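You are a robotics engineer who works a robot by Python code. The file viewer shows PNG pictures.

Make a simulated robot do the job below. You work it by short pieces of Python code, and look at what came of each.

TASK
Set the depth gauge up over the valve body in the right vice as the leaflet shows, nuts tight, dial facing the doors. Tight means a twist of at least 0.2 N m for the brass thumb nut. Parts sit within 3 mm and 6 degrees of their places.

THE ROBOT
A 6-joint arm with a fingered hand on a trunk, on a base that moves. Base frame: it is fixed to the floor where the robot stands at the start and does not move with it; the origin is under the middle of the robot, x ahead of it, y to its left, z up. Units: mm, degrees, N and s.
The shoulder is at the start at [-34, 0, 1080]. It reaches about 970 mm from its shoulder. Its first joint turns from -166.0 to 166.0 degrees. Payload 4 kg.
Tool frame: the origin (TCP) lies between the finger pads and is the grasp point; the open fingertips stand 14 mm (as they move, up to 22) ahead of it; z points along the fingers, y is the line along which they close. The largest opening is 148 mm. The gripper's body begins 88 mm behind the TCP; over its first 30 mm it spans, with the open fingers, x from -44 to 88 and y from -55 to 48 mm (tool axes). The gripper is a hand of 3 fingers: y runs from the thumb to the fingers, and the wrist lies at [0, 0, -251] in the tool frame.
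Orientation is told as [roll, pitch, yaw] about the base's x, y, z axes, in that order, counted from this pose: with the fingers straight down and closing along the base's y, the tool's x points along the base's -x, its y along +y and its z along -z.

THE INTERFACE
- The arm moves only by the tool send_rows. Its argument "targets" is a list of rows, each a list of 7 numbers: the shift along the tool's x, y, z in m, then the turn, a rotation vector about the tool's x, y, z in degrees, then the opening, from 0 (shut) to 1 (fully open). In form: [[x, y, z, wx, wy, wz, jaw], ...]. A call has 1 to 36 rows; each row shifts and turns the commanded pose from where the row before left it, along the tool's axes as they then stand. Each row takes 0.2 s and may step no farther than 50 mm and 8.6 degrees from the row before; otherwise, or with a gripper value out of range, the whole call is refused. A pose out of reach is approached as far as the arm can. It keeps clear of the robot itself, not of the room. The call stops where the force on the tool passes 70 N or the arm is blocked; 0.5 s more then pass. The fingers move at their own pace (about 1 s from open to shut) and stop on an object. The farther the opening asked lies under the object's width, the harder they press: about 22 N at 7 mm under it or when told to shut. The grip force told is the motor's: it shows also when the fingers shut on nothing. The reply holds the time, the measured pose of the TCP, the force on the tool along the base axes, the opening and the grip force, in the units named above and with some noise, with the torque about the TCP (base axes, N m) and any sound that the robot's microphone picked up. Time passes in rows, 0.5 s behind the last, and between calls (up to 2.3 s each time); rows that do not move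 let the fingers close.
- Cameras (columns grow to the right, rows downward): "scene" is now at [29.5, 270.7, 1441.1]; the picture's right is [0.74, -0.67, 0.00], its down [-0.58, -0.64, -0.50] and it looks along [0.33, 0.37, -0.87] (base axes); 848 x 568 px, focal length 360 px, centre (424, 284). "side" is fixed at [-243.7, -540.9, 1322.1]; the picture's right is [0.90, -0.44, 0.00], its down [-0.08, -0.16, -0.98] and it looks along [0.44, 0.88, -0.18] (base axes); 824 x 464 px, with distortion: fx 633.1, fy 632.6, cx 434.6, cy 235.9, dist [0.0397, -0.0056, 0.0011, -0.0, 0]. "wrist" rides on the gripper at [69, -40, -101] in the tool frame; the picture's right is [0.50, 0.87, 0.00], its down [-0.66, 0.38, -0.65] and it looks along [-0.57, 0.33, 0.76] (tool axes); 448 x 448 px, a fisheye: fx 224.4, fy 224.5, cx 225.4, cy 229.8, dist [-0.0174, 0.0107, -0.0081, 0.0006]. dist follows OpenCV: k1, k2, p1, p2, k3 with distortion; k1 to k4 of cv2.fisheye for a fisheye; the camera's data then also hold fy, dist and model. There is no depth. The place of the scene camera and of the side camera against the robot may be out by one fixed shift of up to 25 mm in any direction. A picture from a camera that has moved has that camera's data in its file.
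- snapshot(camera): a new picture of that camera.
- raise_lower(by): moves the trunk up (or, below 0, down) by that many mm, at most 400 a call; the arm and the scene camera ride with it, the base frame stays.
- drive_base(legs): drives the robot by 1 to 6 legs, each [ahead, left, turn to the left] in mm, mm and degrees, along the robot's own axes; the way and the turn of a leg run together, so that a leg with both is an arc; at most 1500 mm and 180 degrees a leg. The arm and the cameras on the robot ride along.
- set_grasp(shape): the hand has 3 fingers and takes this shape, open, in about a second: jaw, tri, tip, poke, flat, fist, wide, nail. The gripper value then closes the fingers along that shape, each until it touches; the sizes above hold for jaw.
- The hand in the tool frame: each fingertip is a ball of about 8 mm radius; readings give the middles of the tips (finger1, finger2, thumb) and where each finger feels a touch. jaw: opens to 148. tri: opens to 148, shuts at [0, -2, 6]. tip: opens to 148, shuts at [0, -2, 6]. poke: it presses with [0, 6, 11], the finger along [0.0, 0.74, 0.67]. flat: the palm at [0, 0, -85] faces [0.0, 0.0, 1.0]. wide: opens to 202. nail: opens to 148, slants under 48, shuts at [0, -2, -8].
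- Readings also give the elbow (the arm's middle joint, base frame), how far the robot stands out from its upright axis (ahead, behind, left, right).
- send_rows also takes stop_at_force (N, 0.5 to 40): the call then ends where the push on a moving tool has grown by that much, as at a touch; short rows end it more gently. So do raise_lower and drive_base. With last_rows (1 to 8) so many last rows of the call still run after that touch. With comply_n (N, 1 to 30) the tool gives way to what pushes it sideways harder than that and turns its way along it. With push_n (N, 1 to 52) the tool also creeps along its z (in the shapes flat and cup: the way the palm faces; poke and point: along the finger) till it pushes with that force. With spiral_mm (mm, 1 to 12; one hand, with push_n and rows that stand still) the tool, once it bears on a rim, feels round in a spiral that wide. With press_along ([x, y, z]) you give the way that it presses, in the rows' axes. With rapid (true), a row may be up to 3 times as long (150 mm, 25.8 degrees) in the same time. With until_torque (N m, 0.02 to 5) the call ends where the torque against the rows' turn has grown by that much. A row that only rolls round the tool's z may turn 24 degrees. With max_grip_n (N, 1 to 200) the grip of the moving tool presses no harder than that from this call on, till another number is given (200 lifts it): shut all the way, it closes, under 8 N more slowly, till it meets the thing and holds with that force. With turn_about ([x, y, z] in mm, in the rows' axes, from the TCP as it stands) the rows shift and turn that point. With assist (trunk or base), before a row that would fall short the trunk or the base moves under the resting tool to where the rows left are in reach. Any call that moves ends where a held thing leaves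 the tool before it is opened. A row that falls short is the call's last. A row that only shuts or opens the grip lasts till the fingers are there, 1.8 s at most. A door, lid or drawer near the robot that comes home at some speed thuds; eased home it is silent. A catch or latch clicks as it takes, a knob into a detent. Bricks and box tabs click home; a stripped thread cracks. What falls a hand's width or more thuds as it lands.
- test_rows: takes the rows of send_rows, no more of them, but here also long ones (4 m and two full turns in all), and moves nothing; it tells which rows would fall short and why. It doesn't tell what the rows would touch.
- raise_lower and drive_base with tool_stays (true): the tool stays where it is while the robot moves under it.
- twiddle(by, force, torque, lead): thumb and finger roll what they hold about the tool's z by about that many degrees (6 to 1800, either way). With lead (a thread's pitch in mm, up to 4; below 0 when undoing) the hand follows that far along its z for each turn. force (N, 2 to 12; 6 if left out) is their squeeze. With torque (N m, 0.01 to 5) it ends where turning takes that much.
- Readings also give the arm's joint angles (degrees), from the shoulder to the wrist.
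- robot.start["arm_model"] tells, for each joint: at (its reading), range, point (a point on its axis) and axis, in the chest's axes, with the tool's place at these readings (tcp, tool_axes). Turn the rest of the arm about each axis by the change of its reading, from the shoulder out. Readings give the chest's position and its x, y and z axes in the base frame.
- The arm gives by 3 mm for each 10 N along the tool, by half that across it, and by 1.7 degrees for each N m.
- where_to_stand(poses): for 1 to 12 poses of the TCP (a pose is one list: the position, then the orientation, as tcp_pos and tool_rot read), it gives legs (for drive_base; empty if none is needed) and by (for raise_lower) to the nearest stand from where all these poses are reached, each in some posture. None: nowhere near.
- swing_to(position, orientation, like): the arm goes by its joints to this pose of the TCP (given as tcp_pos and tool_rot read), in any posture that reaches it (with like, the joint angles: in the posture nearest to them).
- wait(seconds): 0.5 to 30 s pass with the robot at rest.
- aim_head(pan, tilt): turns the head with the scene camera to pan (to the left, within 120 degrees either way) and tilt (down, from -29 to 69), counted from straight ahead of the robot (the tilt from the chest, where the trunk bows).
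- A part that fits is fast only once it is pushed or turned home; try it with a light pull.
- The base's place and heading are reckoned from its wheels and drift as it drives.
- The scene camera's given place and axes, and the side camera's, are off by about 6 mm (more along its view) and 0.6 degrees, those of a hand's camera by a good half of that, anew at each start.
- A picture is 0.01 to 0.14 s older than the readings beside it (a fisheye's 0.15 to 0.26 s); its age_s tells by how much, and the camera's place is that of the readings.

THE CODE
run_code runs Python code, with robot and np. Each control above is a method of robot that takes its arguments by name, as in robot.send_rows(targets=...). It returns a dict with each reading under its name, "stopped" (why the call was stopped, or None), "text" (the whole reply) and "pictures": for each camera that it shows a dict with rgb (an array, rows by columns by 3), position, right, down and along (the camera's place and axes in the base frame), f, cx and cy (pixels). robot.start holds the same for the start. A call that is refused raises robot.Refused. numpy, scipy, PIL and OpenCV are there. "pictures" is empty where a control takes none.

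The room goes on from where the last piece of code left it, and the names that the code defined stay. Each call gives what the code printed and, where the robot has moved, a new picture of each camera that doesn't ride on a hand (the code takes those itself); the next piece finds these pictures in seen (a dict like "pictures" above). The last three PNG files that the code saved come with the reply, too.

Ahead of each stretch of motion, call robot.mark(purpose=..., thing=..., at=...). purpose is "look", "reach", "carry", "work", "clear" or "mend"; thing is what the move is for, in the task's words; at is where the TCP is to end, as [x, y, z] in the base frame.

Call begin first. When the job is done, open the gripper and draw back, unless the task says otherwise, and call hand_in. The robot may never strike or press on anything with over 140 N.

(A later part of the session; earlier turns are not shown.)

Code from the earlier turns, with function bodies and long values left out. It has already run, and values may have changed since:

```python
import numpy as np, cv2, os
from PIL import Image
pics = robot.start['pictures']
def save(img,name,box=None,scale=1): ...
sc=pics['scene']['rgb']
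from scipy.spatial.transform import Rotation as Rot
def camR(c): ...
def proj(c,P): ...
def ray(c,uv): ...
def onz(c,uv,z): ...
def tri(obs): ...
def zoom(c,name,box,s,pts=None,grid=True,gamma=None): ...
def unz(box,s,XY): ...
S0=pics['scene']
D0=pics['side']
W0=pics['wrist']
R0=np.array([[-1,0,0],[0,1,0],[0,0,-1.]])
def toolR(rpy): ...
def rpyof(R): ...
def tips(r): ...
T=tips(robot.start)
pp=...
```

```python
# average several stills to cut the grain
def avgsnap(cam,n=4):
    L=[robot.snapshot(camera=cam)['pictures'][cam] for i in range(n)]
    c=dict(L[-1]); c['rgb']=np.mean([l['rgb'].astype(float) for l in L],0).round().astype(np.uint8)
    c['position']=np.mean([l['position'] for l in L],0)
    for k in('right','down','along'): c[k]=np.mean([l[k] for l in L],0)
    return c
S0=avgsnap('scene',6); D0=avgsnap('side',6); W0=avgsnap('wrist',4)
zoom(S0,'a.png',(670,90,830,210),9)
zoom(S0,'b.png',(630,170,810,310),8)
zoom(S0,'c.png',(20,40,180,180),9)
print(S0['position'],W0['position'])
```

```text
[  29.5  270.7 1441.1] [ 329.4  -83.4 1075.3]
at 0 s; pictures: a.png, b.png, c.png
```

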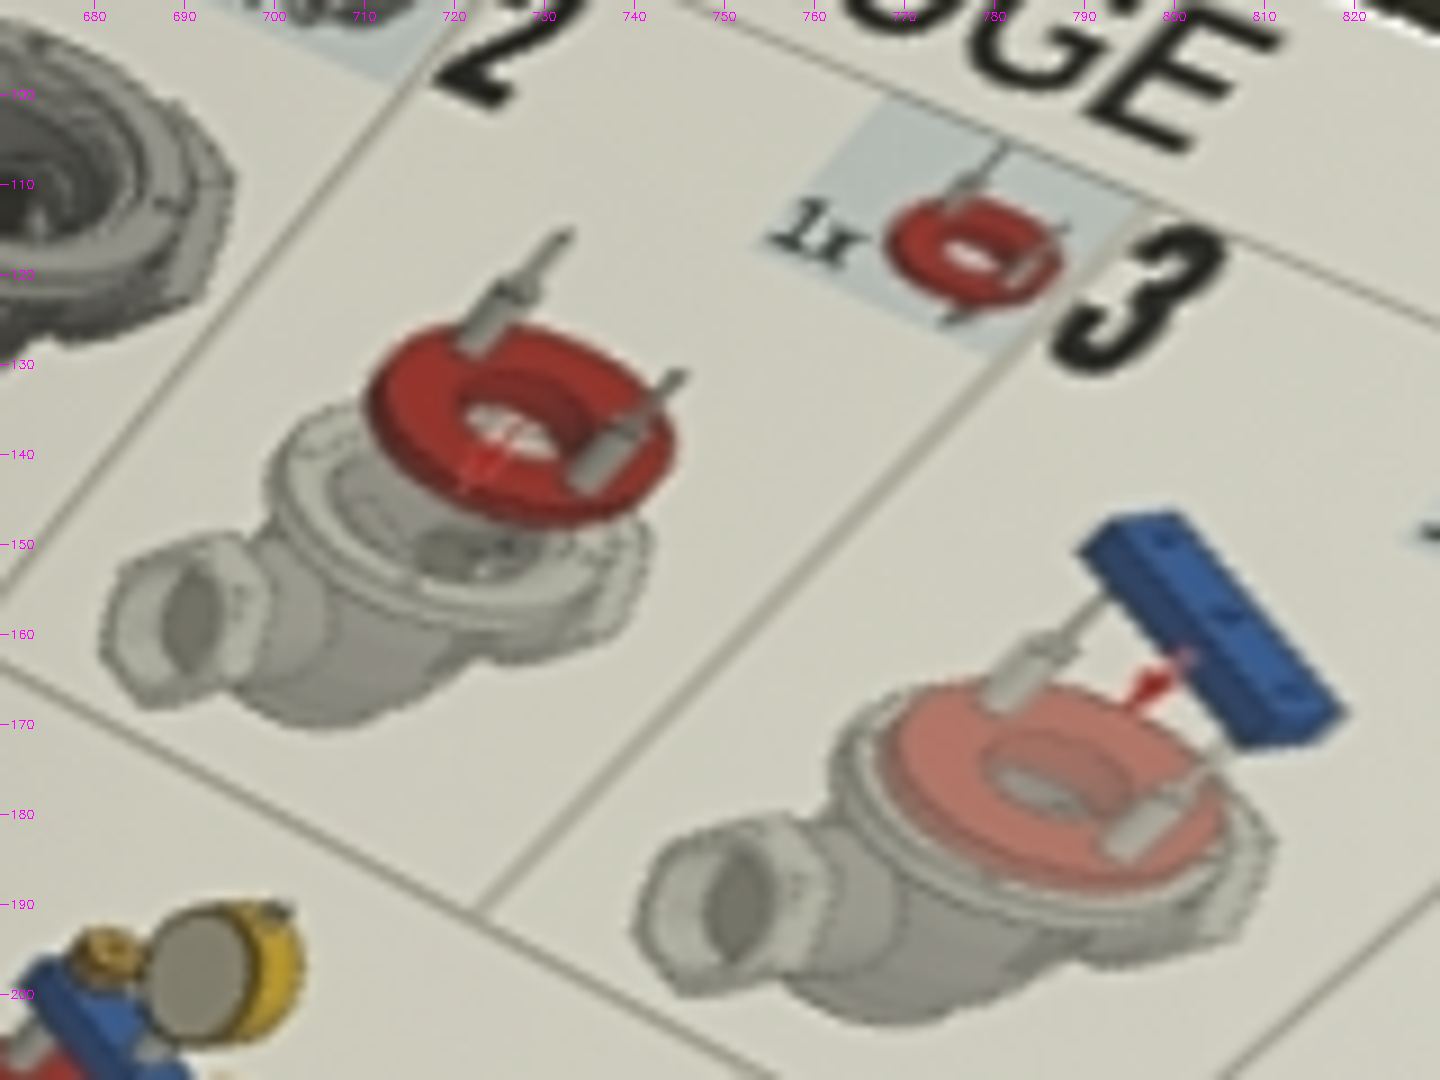

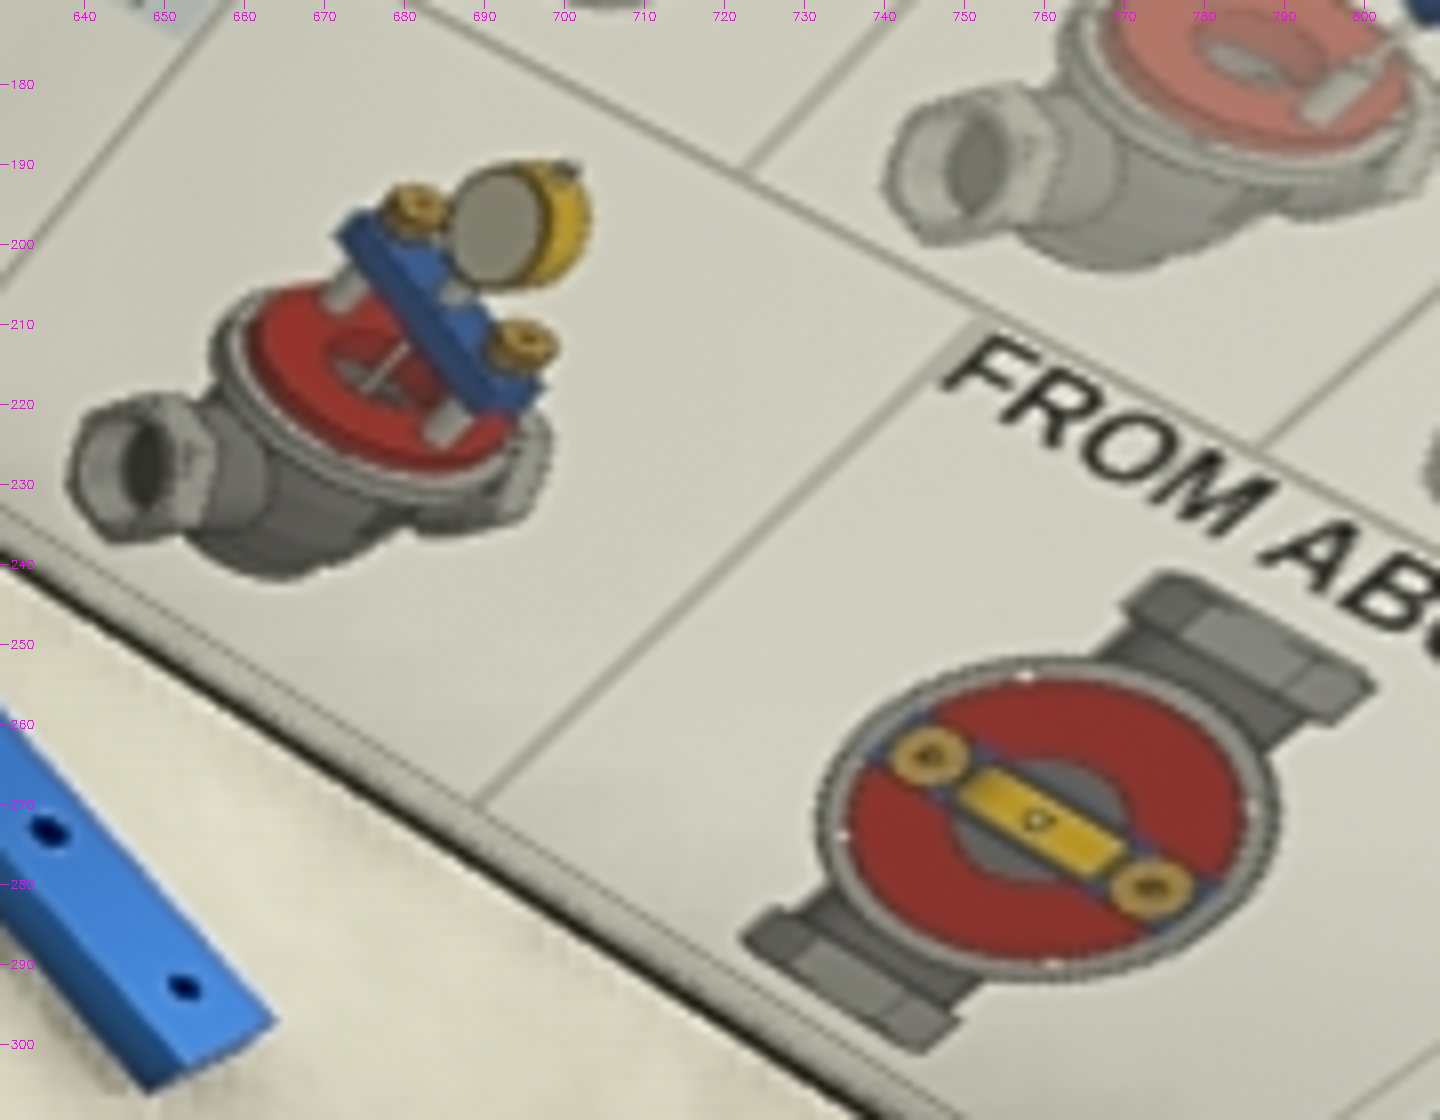

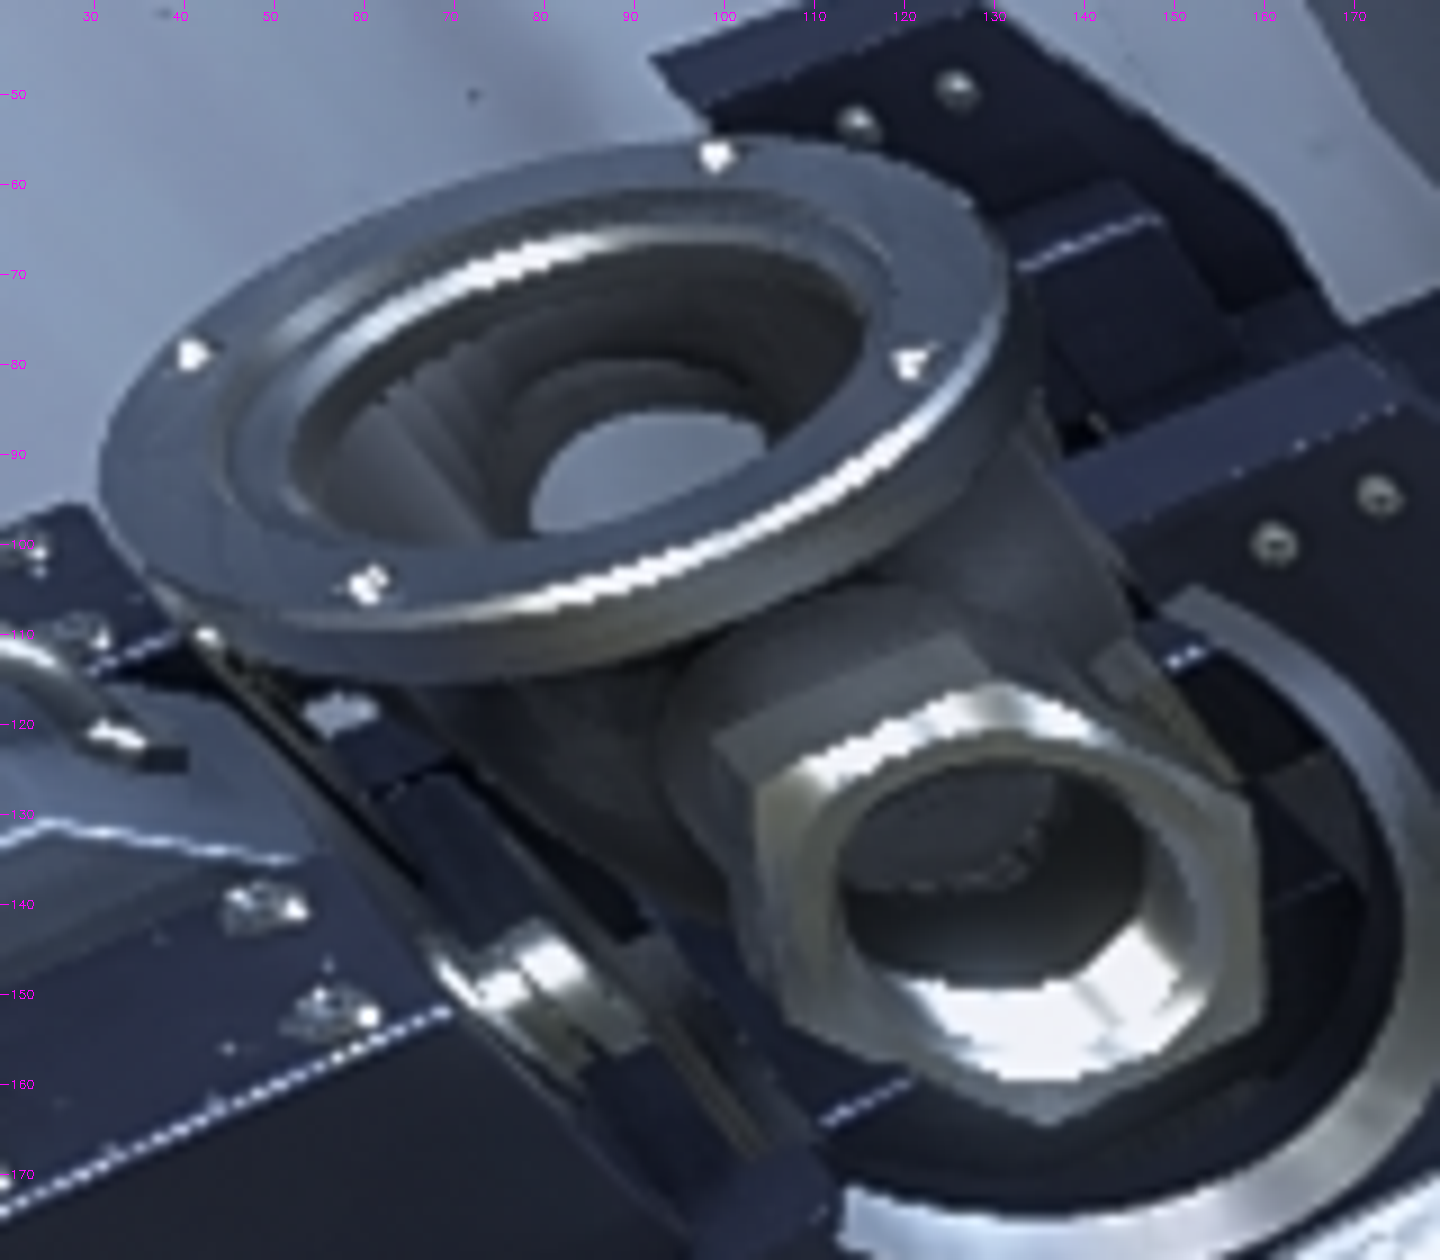

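```python
zoom(D0,'a.png',(150,185,350,325),7)
zoom(S0,'b.png',(0,90,300,310),4.5)
zoom(D0,'c.png',(500,340,560,390),20,gamma=0.7)
```

```text
at 0 s; pictures: a.png, b.png, c.png
```

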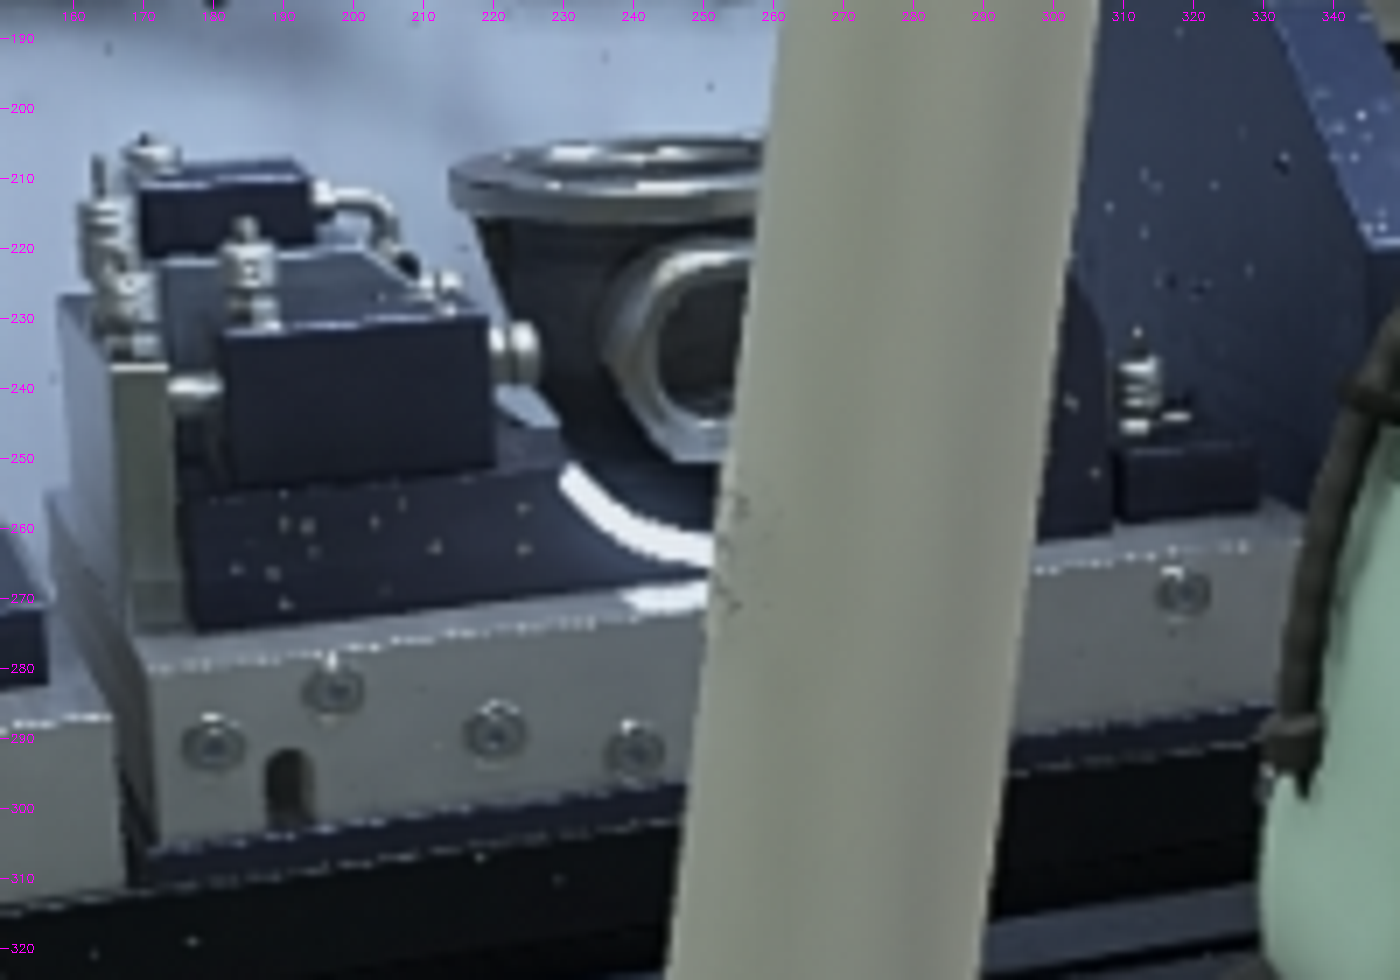

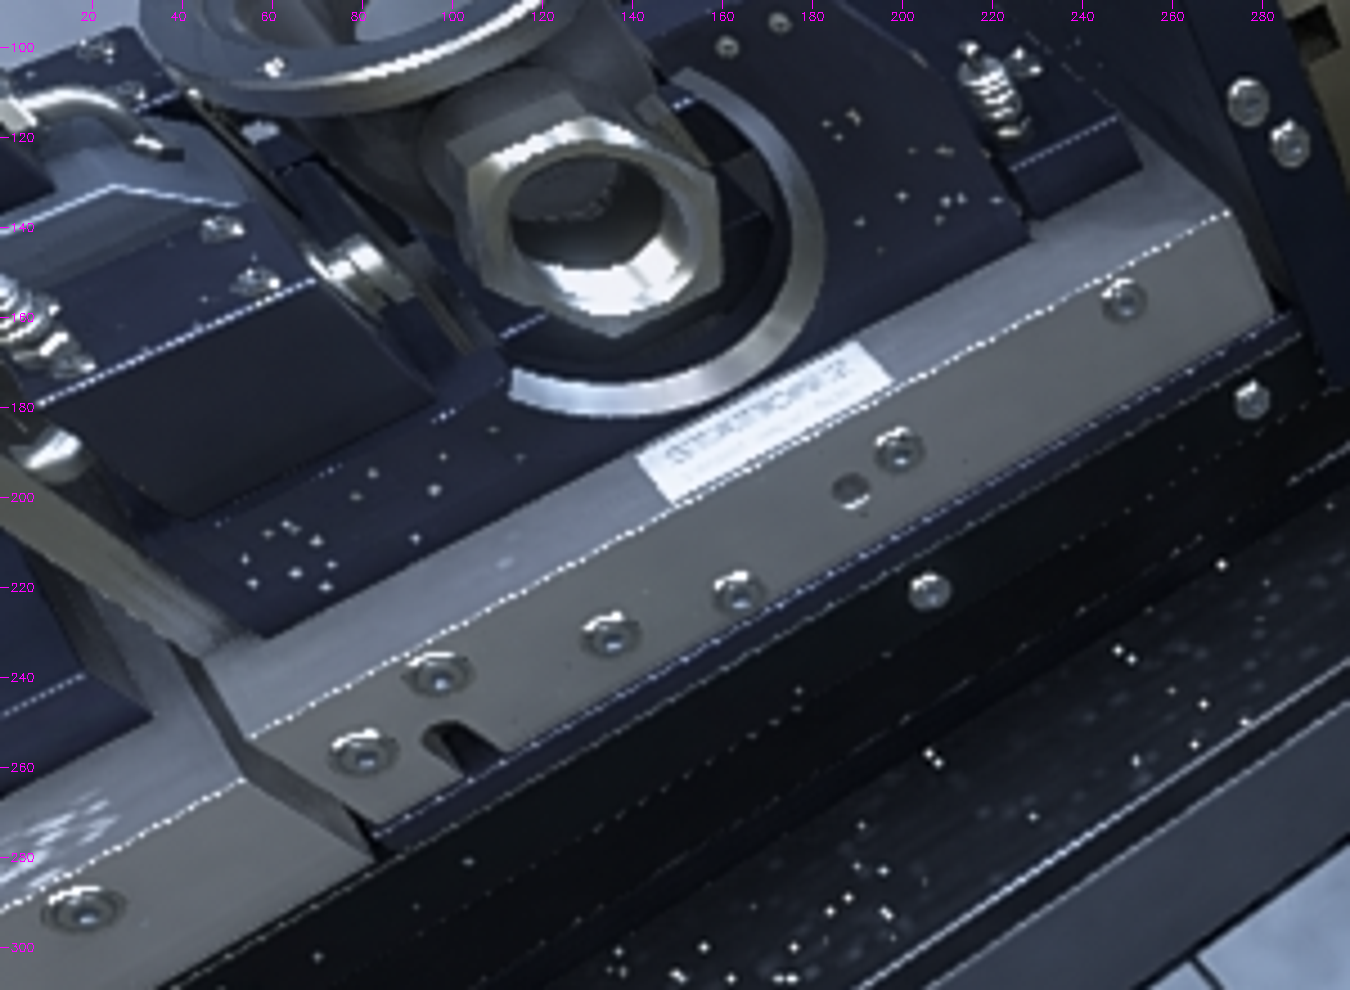

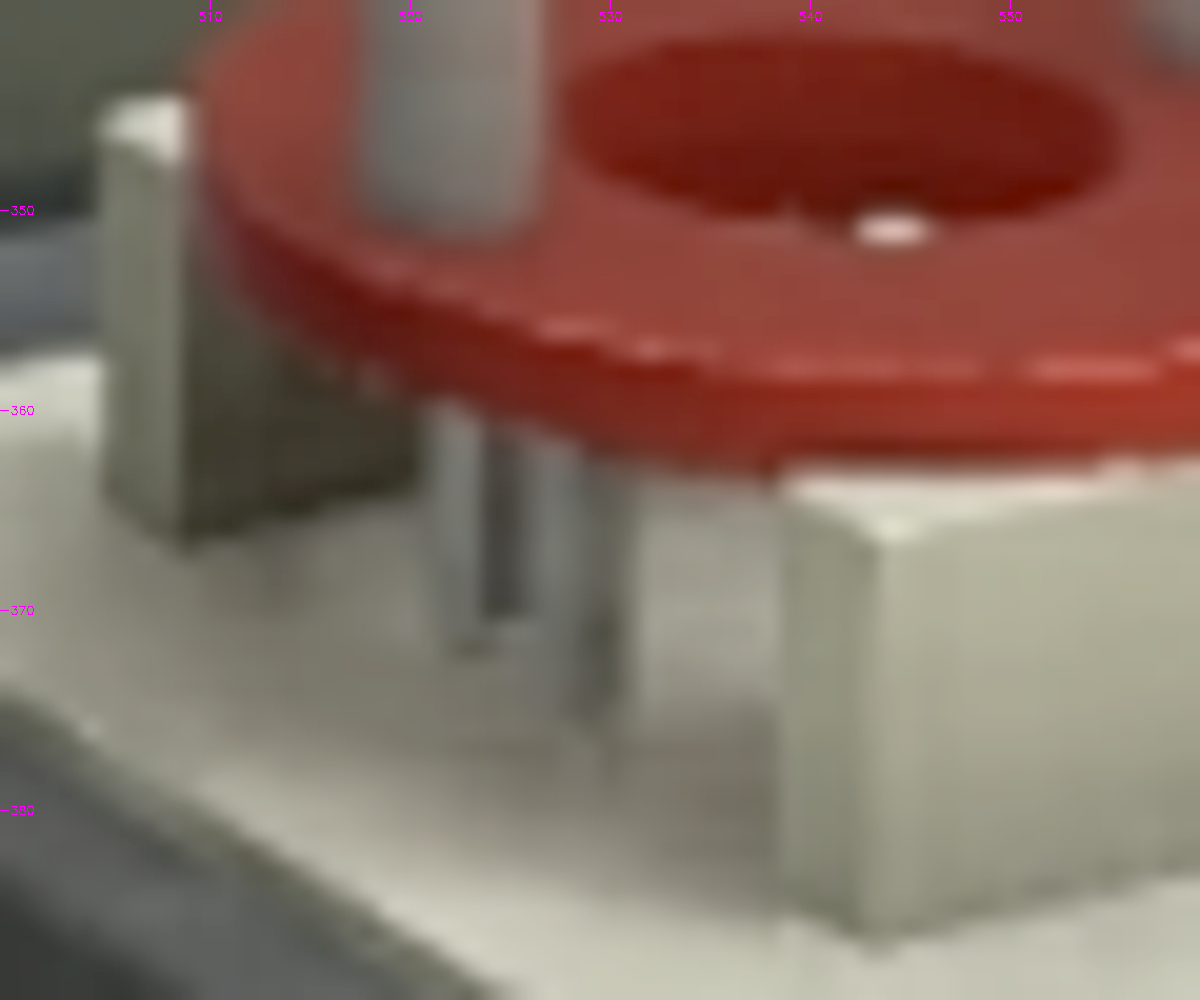

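```python
pv={'b1':((80.5,257.3),(180.1,291.2)),'b2':((97.3,239.5),(197.5,283.3)),'b3':((135.7,231.2),(220.4,289.5)),'b4':((164.0,221.8),(240.3,292.2)),'b5':((249.5,156.6),(318.7,269.2)),
'corner':((58.7,231.0),(177.5,275.0))}
for k,(a,b) in pv.items(): print(k,*tri([(S0,a),(D0,b)]))
for a,b,t in [((764,502.5),(645,418.5),T[0]),((812,412.5),(728,397.5),T[1])]:
    P,e=tri([(S0,a),(D0,b)]); print(P,e,t-P)
# flange dots
dots=[(40.7,78.9),(99.1,56.8),(120.6,80.0),(60.3,104.5)]
for z in (1130,1150,1170):
    Q=np.array([onz(S0,d,z) for d in dots]); print(z,Q.mean(0),np.linalg.norm(Q-Q.mean(0),axis=1),np.degrees(np.arctan2(*(Q-Q.mean(0))[:,1::-1].T)), proj(D0,Q.mean(0)))
```

```text
b1 [-152.42  864.93  971.83] [array([ 3.8, -0. ]), array([-1.9, -1. ])]
b2 [-117.23  867.26  984.2 ] [array([3.7, 0. ]), array([-1.9, -1. ])]
b3 [-71.28 869.77 963.83] [array([ 2.9, -0.1]), array([-1.7, -0.7])]
b4 [-29.73 873.17 951.59] [array([ 2.7, -0.1]), array([-1.7, -0.6])]
b5 [152.53 883.77 981.27] [array([ 1.4, -0.2]), array([-1.1, -0.1])]
corner [-152.03  906.96  997.58] [array([3.5, 0.2]), array([-1.6, -1. ])]
[310.48   1.26 961.68] [array([ 1.5, -0.3]), array([-1. ,  0.7])] [17.33 -5.36  5.8 ]
[456.43   1.63 960.68] [array([ 0.9, -0.2]), array([-0.6,  0.5])] [13.88 -5.13  7.44]
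1130 [   7.42 1003.94 1130.  ] [59.91 60.58 59.8  60.21] [ 136.67   47.82  -43.69 -132.06] [[241.38 203.9 ]]
1150 [   8.84  956.8  1150.  ] [56.06 56.68 55.96 56.33] [ 136.67   47.82  -43.69 -132.06] [[245.13 197.58]]
1170 [  10.26  909.67 1170.  ] [52.21 52.79 52.12 52.46] [ 136.67   47.82  -43.69 -132.06] [[249.12 190.87]]
at 0 s; pictures: none, as the robot has not moved
```

```python
for uv in [(160,565),(300,430),(440,300),(453,393),(530,470)]: print('floor',uv,onz(S0,uv,0))
zoom(S0,'a.png',(280,0,640,300),4)
zoom(D0,'b.png',(380,0,824,400),3)
zoom(D0,'c.png',(0,0,440,464),3)
```

```text
floor (160, 565) [-731.58  684.06    0.  ]
floor (300, 430) [-181.82  729.19    0.  ]
floor (440, 300) [583.46 774.92  -0.  ]
floor (453, 393) [338.34 441.72   0.  ]
floor (530, 470) [352.68  65.27   0.  ]
at 0 s; pictures: a.png, b.png, c.png
```

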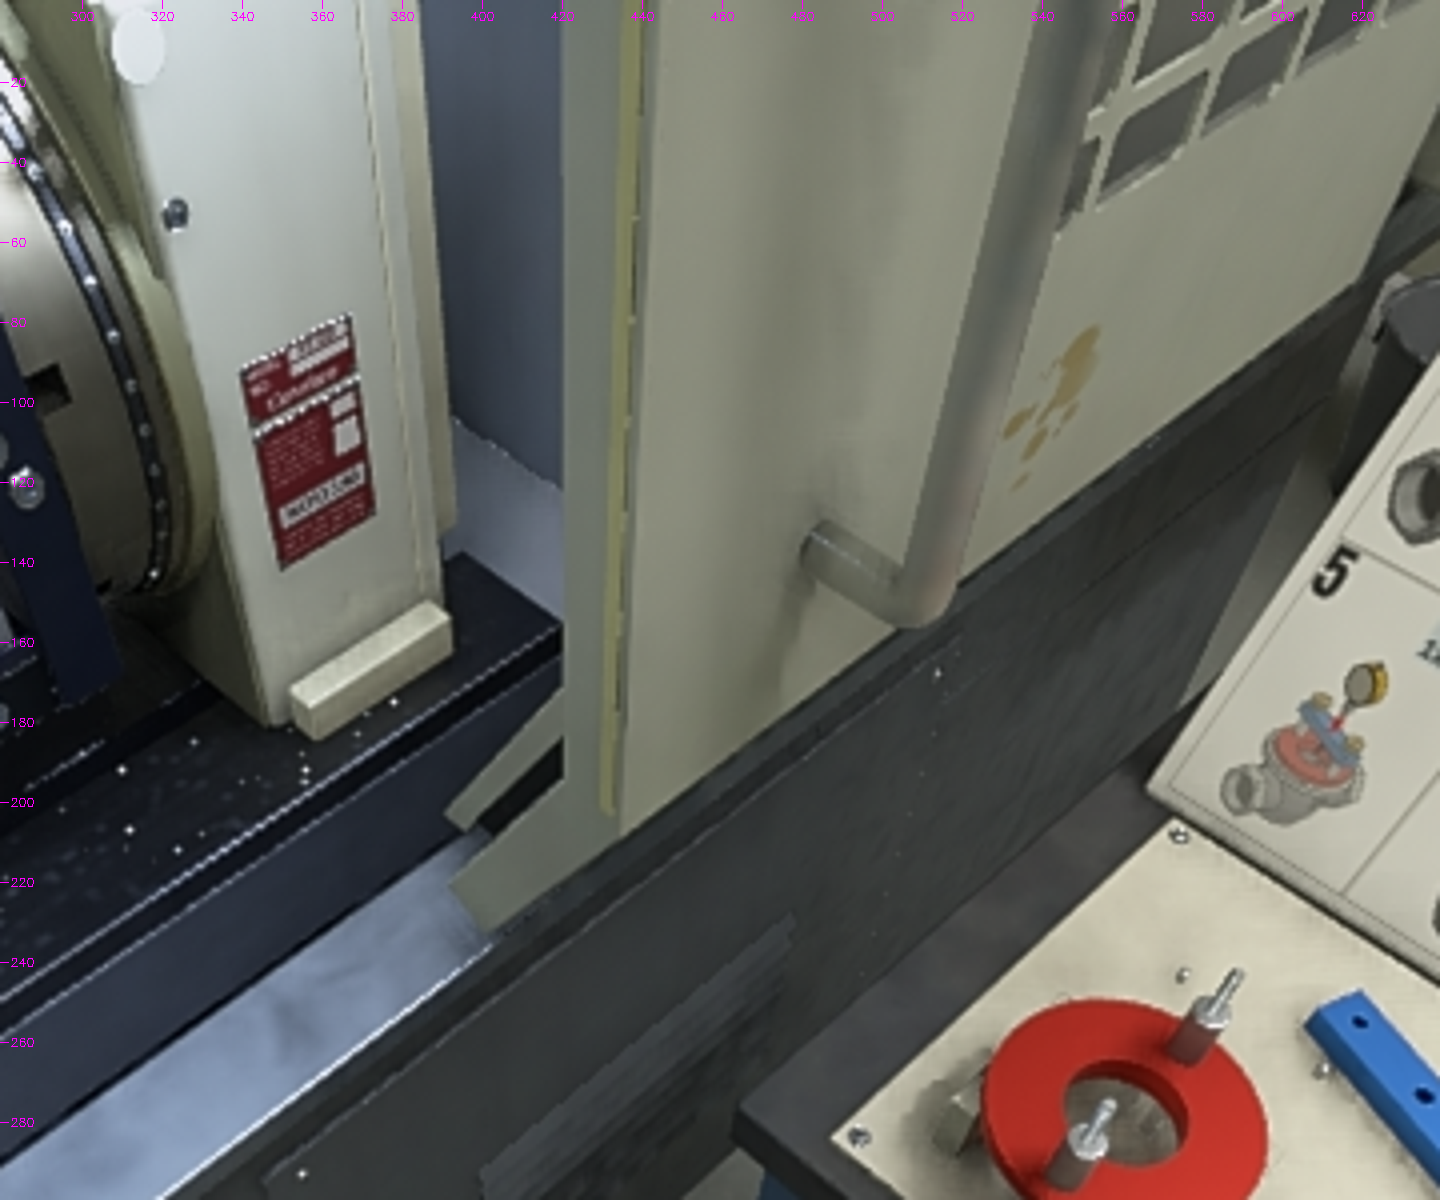

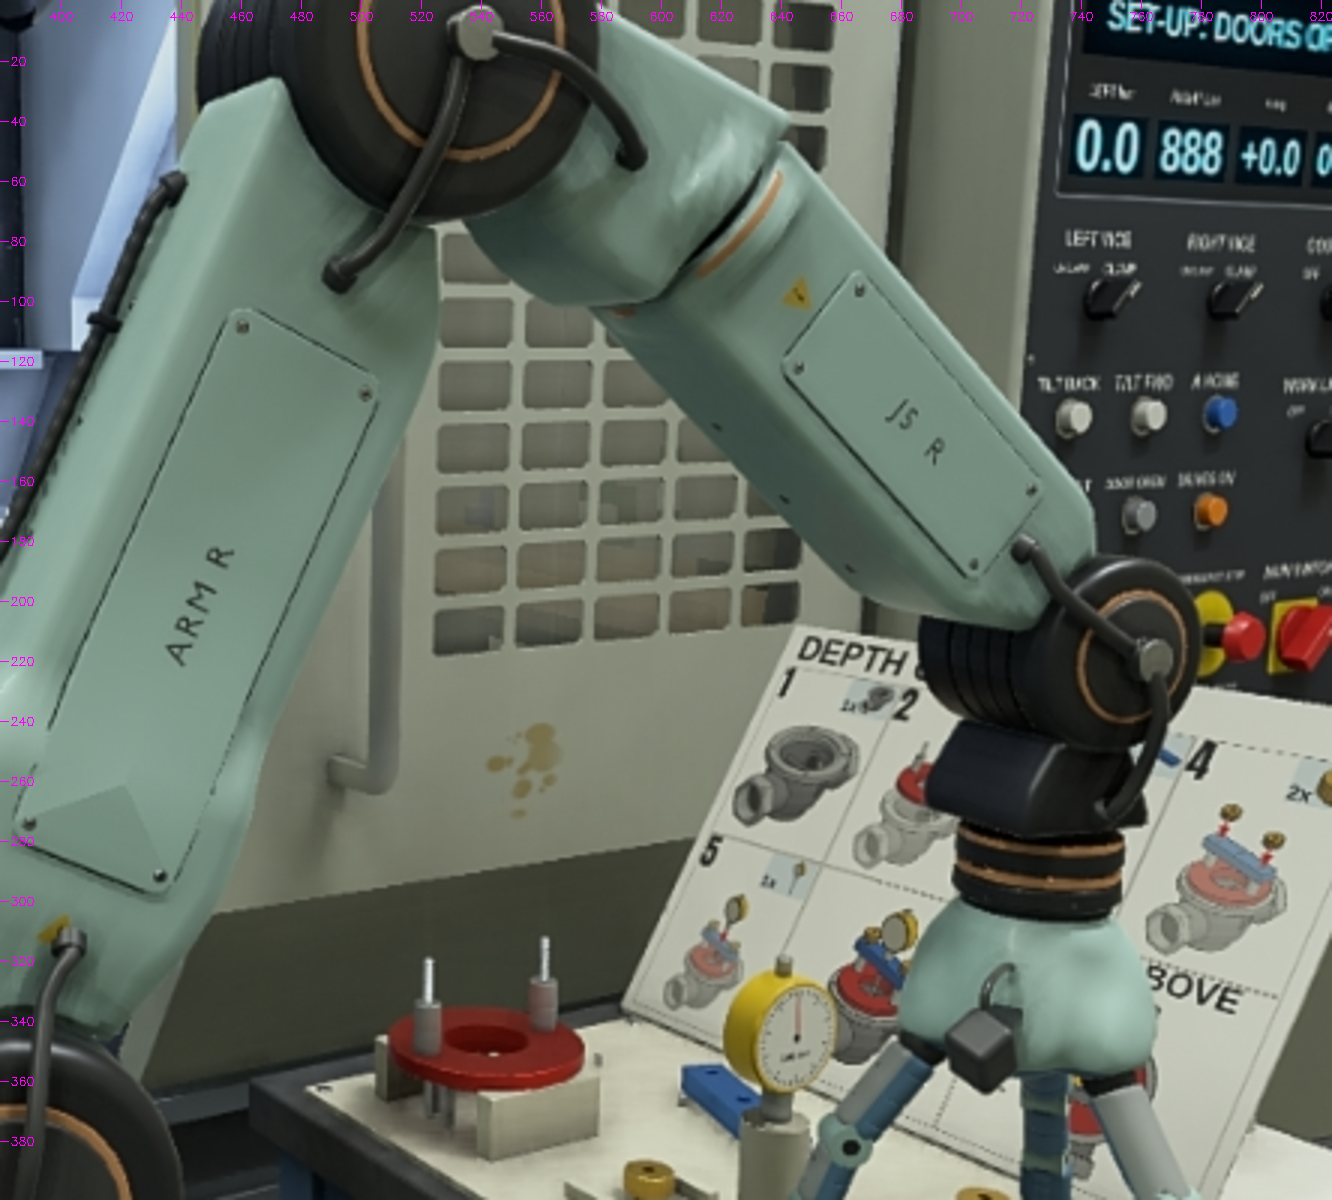

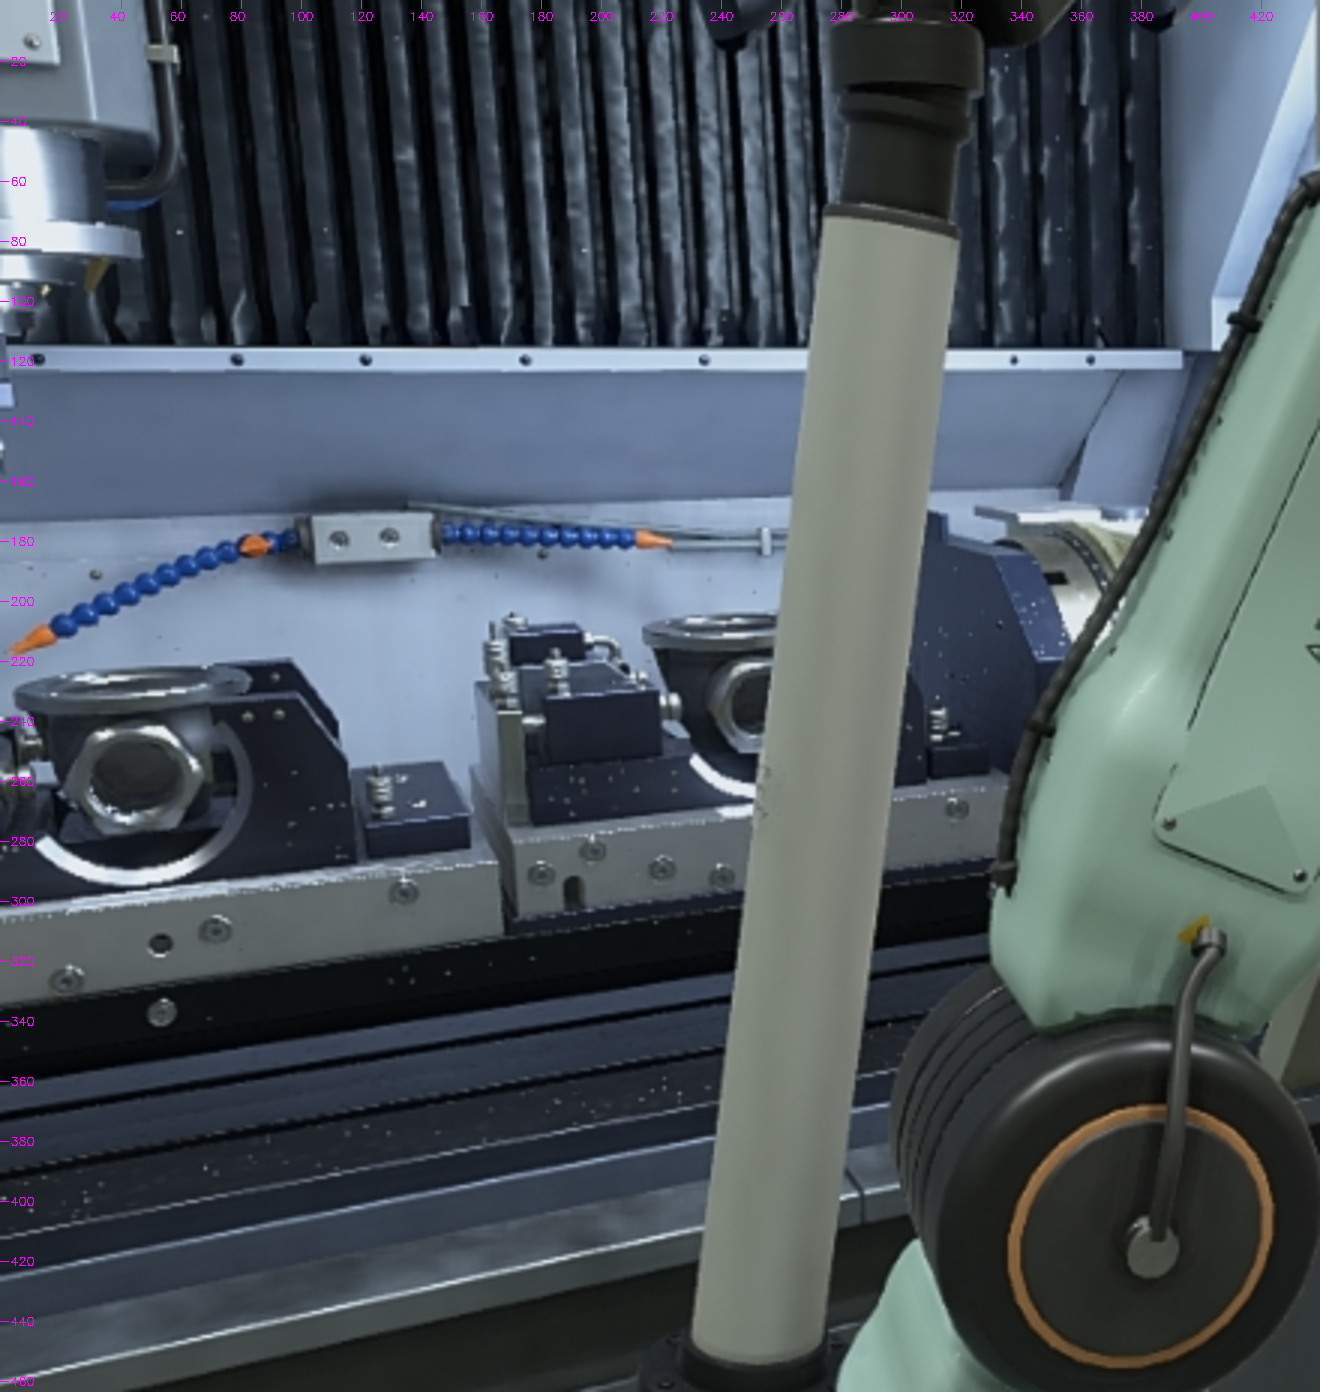

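```python
pv={'stain':((533.5,104.8),(545.0,254.2)),'handle base':((483,133.5),(490,256.5)),'handle bend':((510,149),(507,259)),'sill seam front':((285,326),(286,398)),
'trolley FL':((464.5,276.5),(463,361.5)),'leaflet TL':((677.5,33),(645,208)),'leaflet BL':((566.5,197),(587,334))}
for k,(a,b) in pv.items(): print(k,*tri([(S0,a),(D0,b)]))
print('trolley FR',onz(S0,(716,483),872))
print('leaflet BR',onz(S0,(779,331),877))
for uv in [(0,512),(285,326),(402,236),(434,208),(420,193)]: print(uv,onz(S0,uv,910))
poses=[[420,340,960,0,0,0],[550,260,905,0,0,0],[565,103,905,0,0,0],[418,103,1100,0,0,0],[22,1005,1140,0,0,90],[22,1005,1330,0,0,90]]
r=robot.where_to_stand(poses=poses); print(r['text'])
r=robot.where_to_stand(poses=poses[4:]); print(r['text'])
```

```text
stain [ 590.12  591.3  1032.01] [array([-0.4,  0.4]), array([ 0.3, -0.3])]
handle base [ 449.57  590.92 1041.38] [array([-1.7,  1.3]), array([ 1.3, -0.9])]
handle bend [ 452.3   532.24 1045.9 ] [array([-0.6,  0.5]), array([ 0.5, -0.3])]
sill seam front [ 17.57 668.24 775.52] [array([ 1.2, -0.3]), array([-1.1, -0.1])]
trolley FL [318.77 476.75 866.45] [array([ 0.3, -0.1]), array([-0.3,  0.1])]
leaflet TL [ 757.28  469.74 1140.84] [array([-0.6,  0.6]), array([ 0.3, -0.4])]
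leaflet BL [608.56 464.82 881.05] [array([ 0.7, -0.5]), array([-0.6,  0.5])]
trolley FR [335.44   6.47 872.  ]
leaflet BR [628.55  42.73 877.  ]
(0, 512) [-377.87  609.01  910.  ]
(285, 326) [ 18.31 588.64 910.  ]
(402, 236) [273.01 599.95 910.  ]
(434, 208) [362.94 609.95 910.  ]
(420, 193) [369.01 657.38 910.  ]
legs: None
by: None
legs: None
by: None
at 0 s; pictures: scene, side
```

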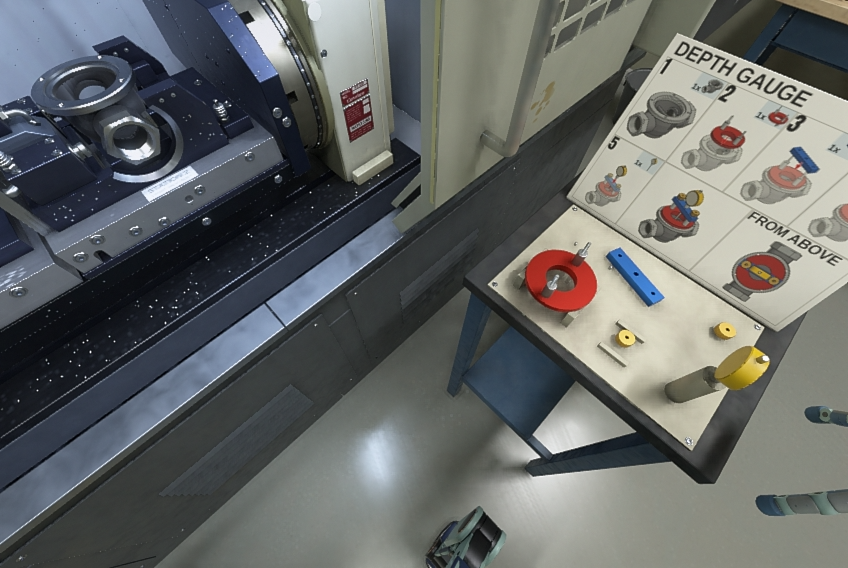

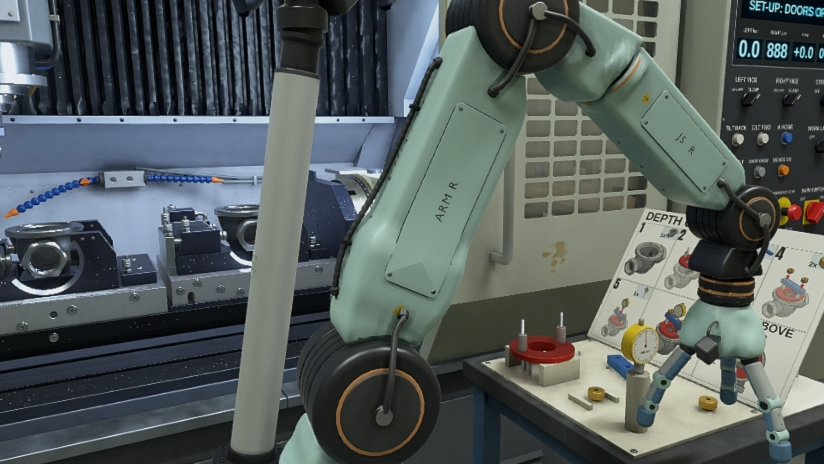

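```python
for p in [[22,1005,1140,0,0,90],[22,1005,1140,0,0,0],[22,1005,1200,0,0,90],[22,1005,1250,0,0,90],[22,1005,1330,0,0,90],[22,905,1200,0,0,90],[22,805,1200,0,0,90],[22,1005,1250,0,-30,90],[22,1005,1280,0,-60,90],[22,1005,1280,0,-90,90],[550,260,905,0,0,0]]:
    r=robot.where_to_stand(poses=[p]); print(p,r['text'].replace('\n',' | '))
```

```text
[22, 1005, 1140, 0, 0, 90] legs: None | by: None
[22, 1005, 1140, 0, 0, 0] legs: None | by: None
[22, 1005, 1200, 0, 0, 90] legs: None | by: None
[22, 1005, 1250, 0, 0, 90] legs: None | by: None
[22, 1005, 1330, 0, 0, 90] legs: None | by: None
[22, 905, 1200, 0, 0, 90] legs: [[-75.0, 375.0, 0.0], [0.0, 0.0, 15.0]] | by: 0.0
[22, 805, 1200, 0, 0, 90] legs: [[-75.0, 375.0, 0.0], [0.0, 0.0, 30.0]] | by: 0.0
[22, 1005, 1250, 0, -30, 90] legs: [[-150.0, 375.0, 0.0]] | by: 0.0
[22, 1005, 1280, 0, -60, 90] legs: [[-150.0, 375.0, 0.0], [0.0, 0.0, 15.0]] | by: 0.0
[22, 1005, 1280, 0, -90, 90] legs: [[-75.0, 225.0, 0.0]] | by: 0.0
[550, 260, 905, 0, 0, 0] legs: [[75.0, 0.0, 0.0]] | by: 0.0
at 0 s; pictures: scene, side
```

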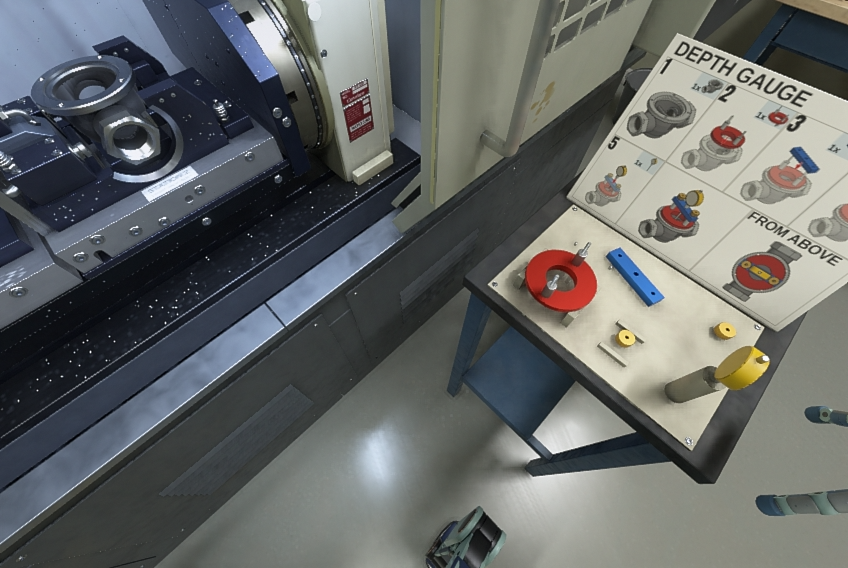

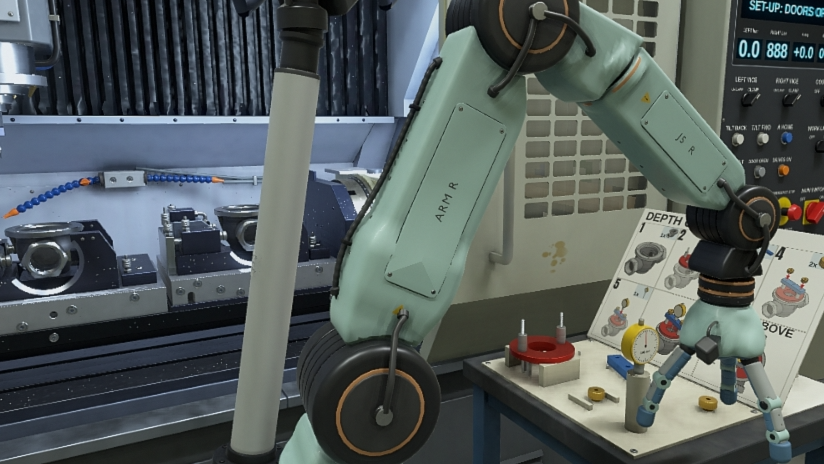

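```python
def ony(c,uv,y0,sl=0.04):
    d=ray(c,uv); o=np.asarray(c['position'],float)
    n=np.array([-sl,1,0]); t=(y0-n@o)/(n@d); return o+t*d
for c,uv in [(D0,(450,304)),(D0,(612,279)),(S0,(434,208)),(S0,(618,70))]: print(ony(c,uv,567))
zoom(S0,'a.png',(0,200,520,568),2.8,gamma=0.6)
zoom(D0,'b.png',(0,340,480,464),3,gamma=0.6)
zoom(W0,'c.png',(220,0,448,300),4,gamma=0.6)
```

```text
[345.22 580.81 950.65]
[792.71 598.71 950.61]
[333.85 580.35 956.33]
[957.15 605.29 951.21]
at 0 s; pictures: a.png, b.png, c.png
```

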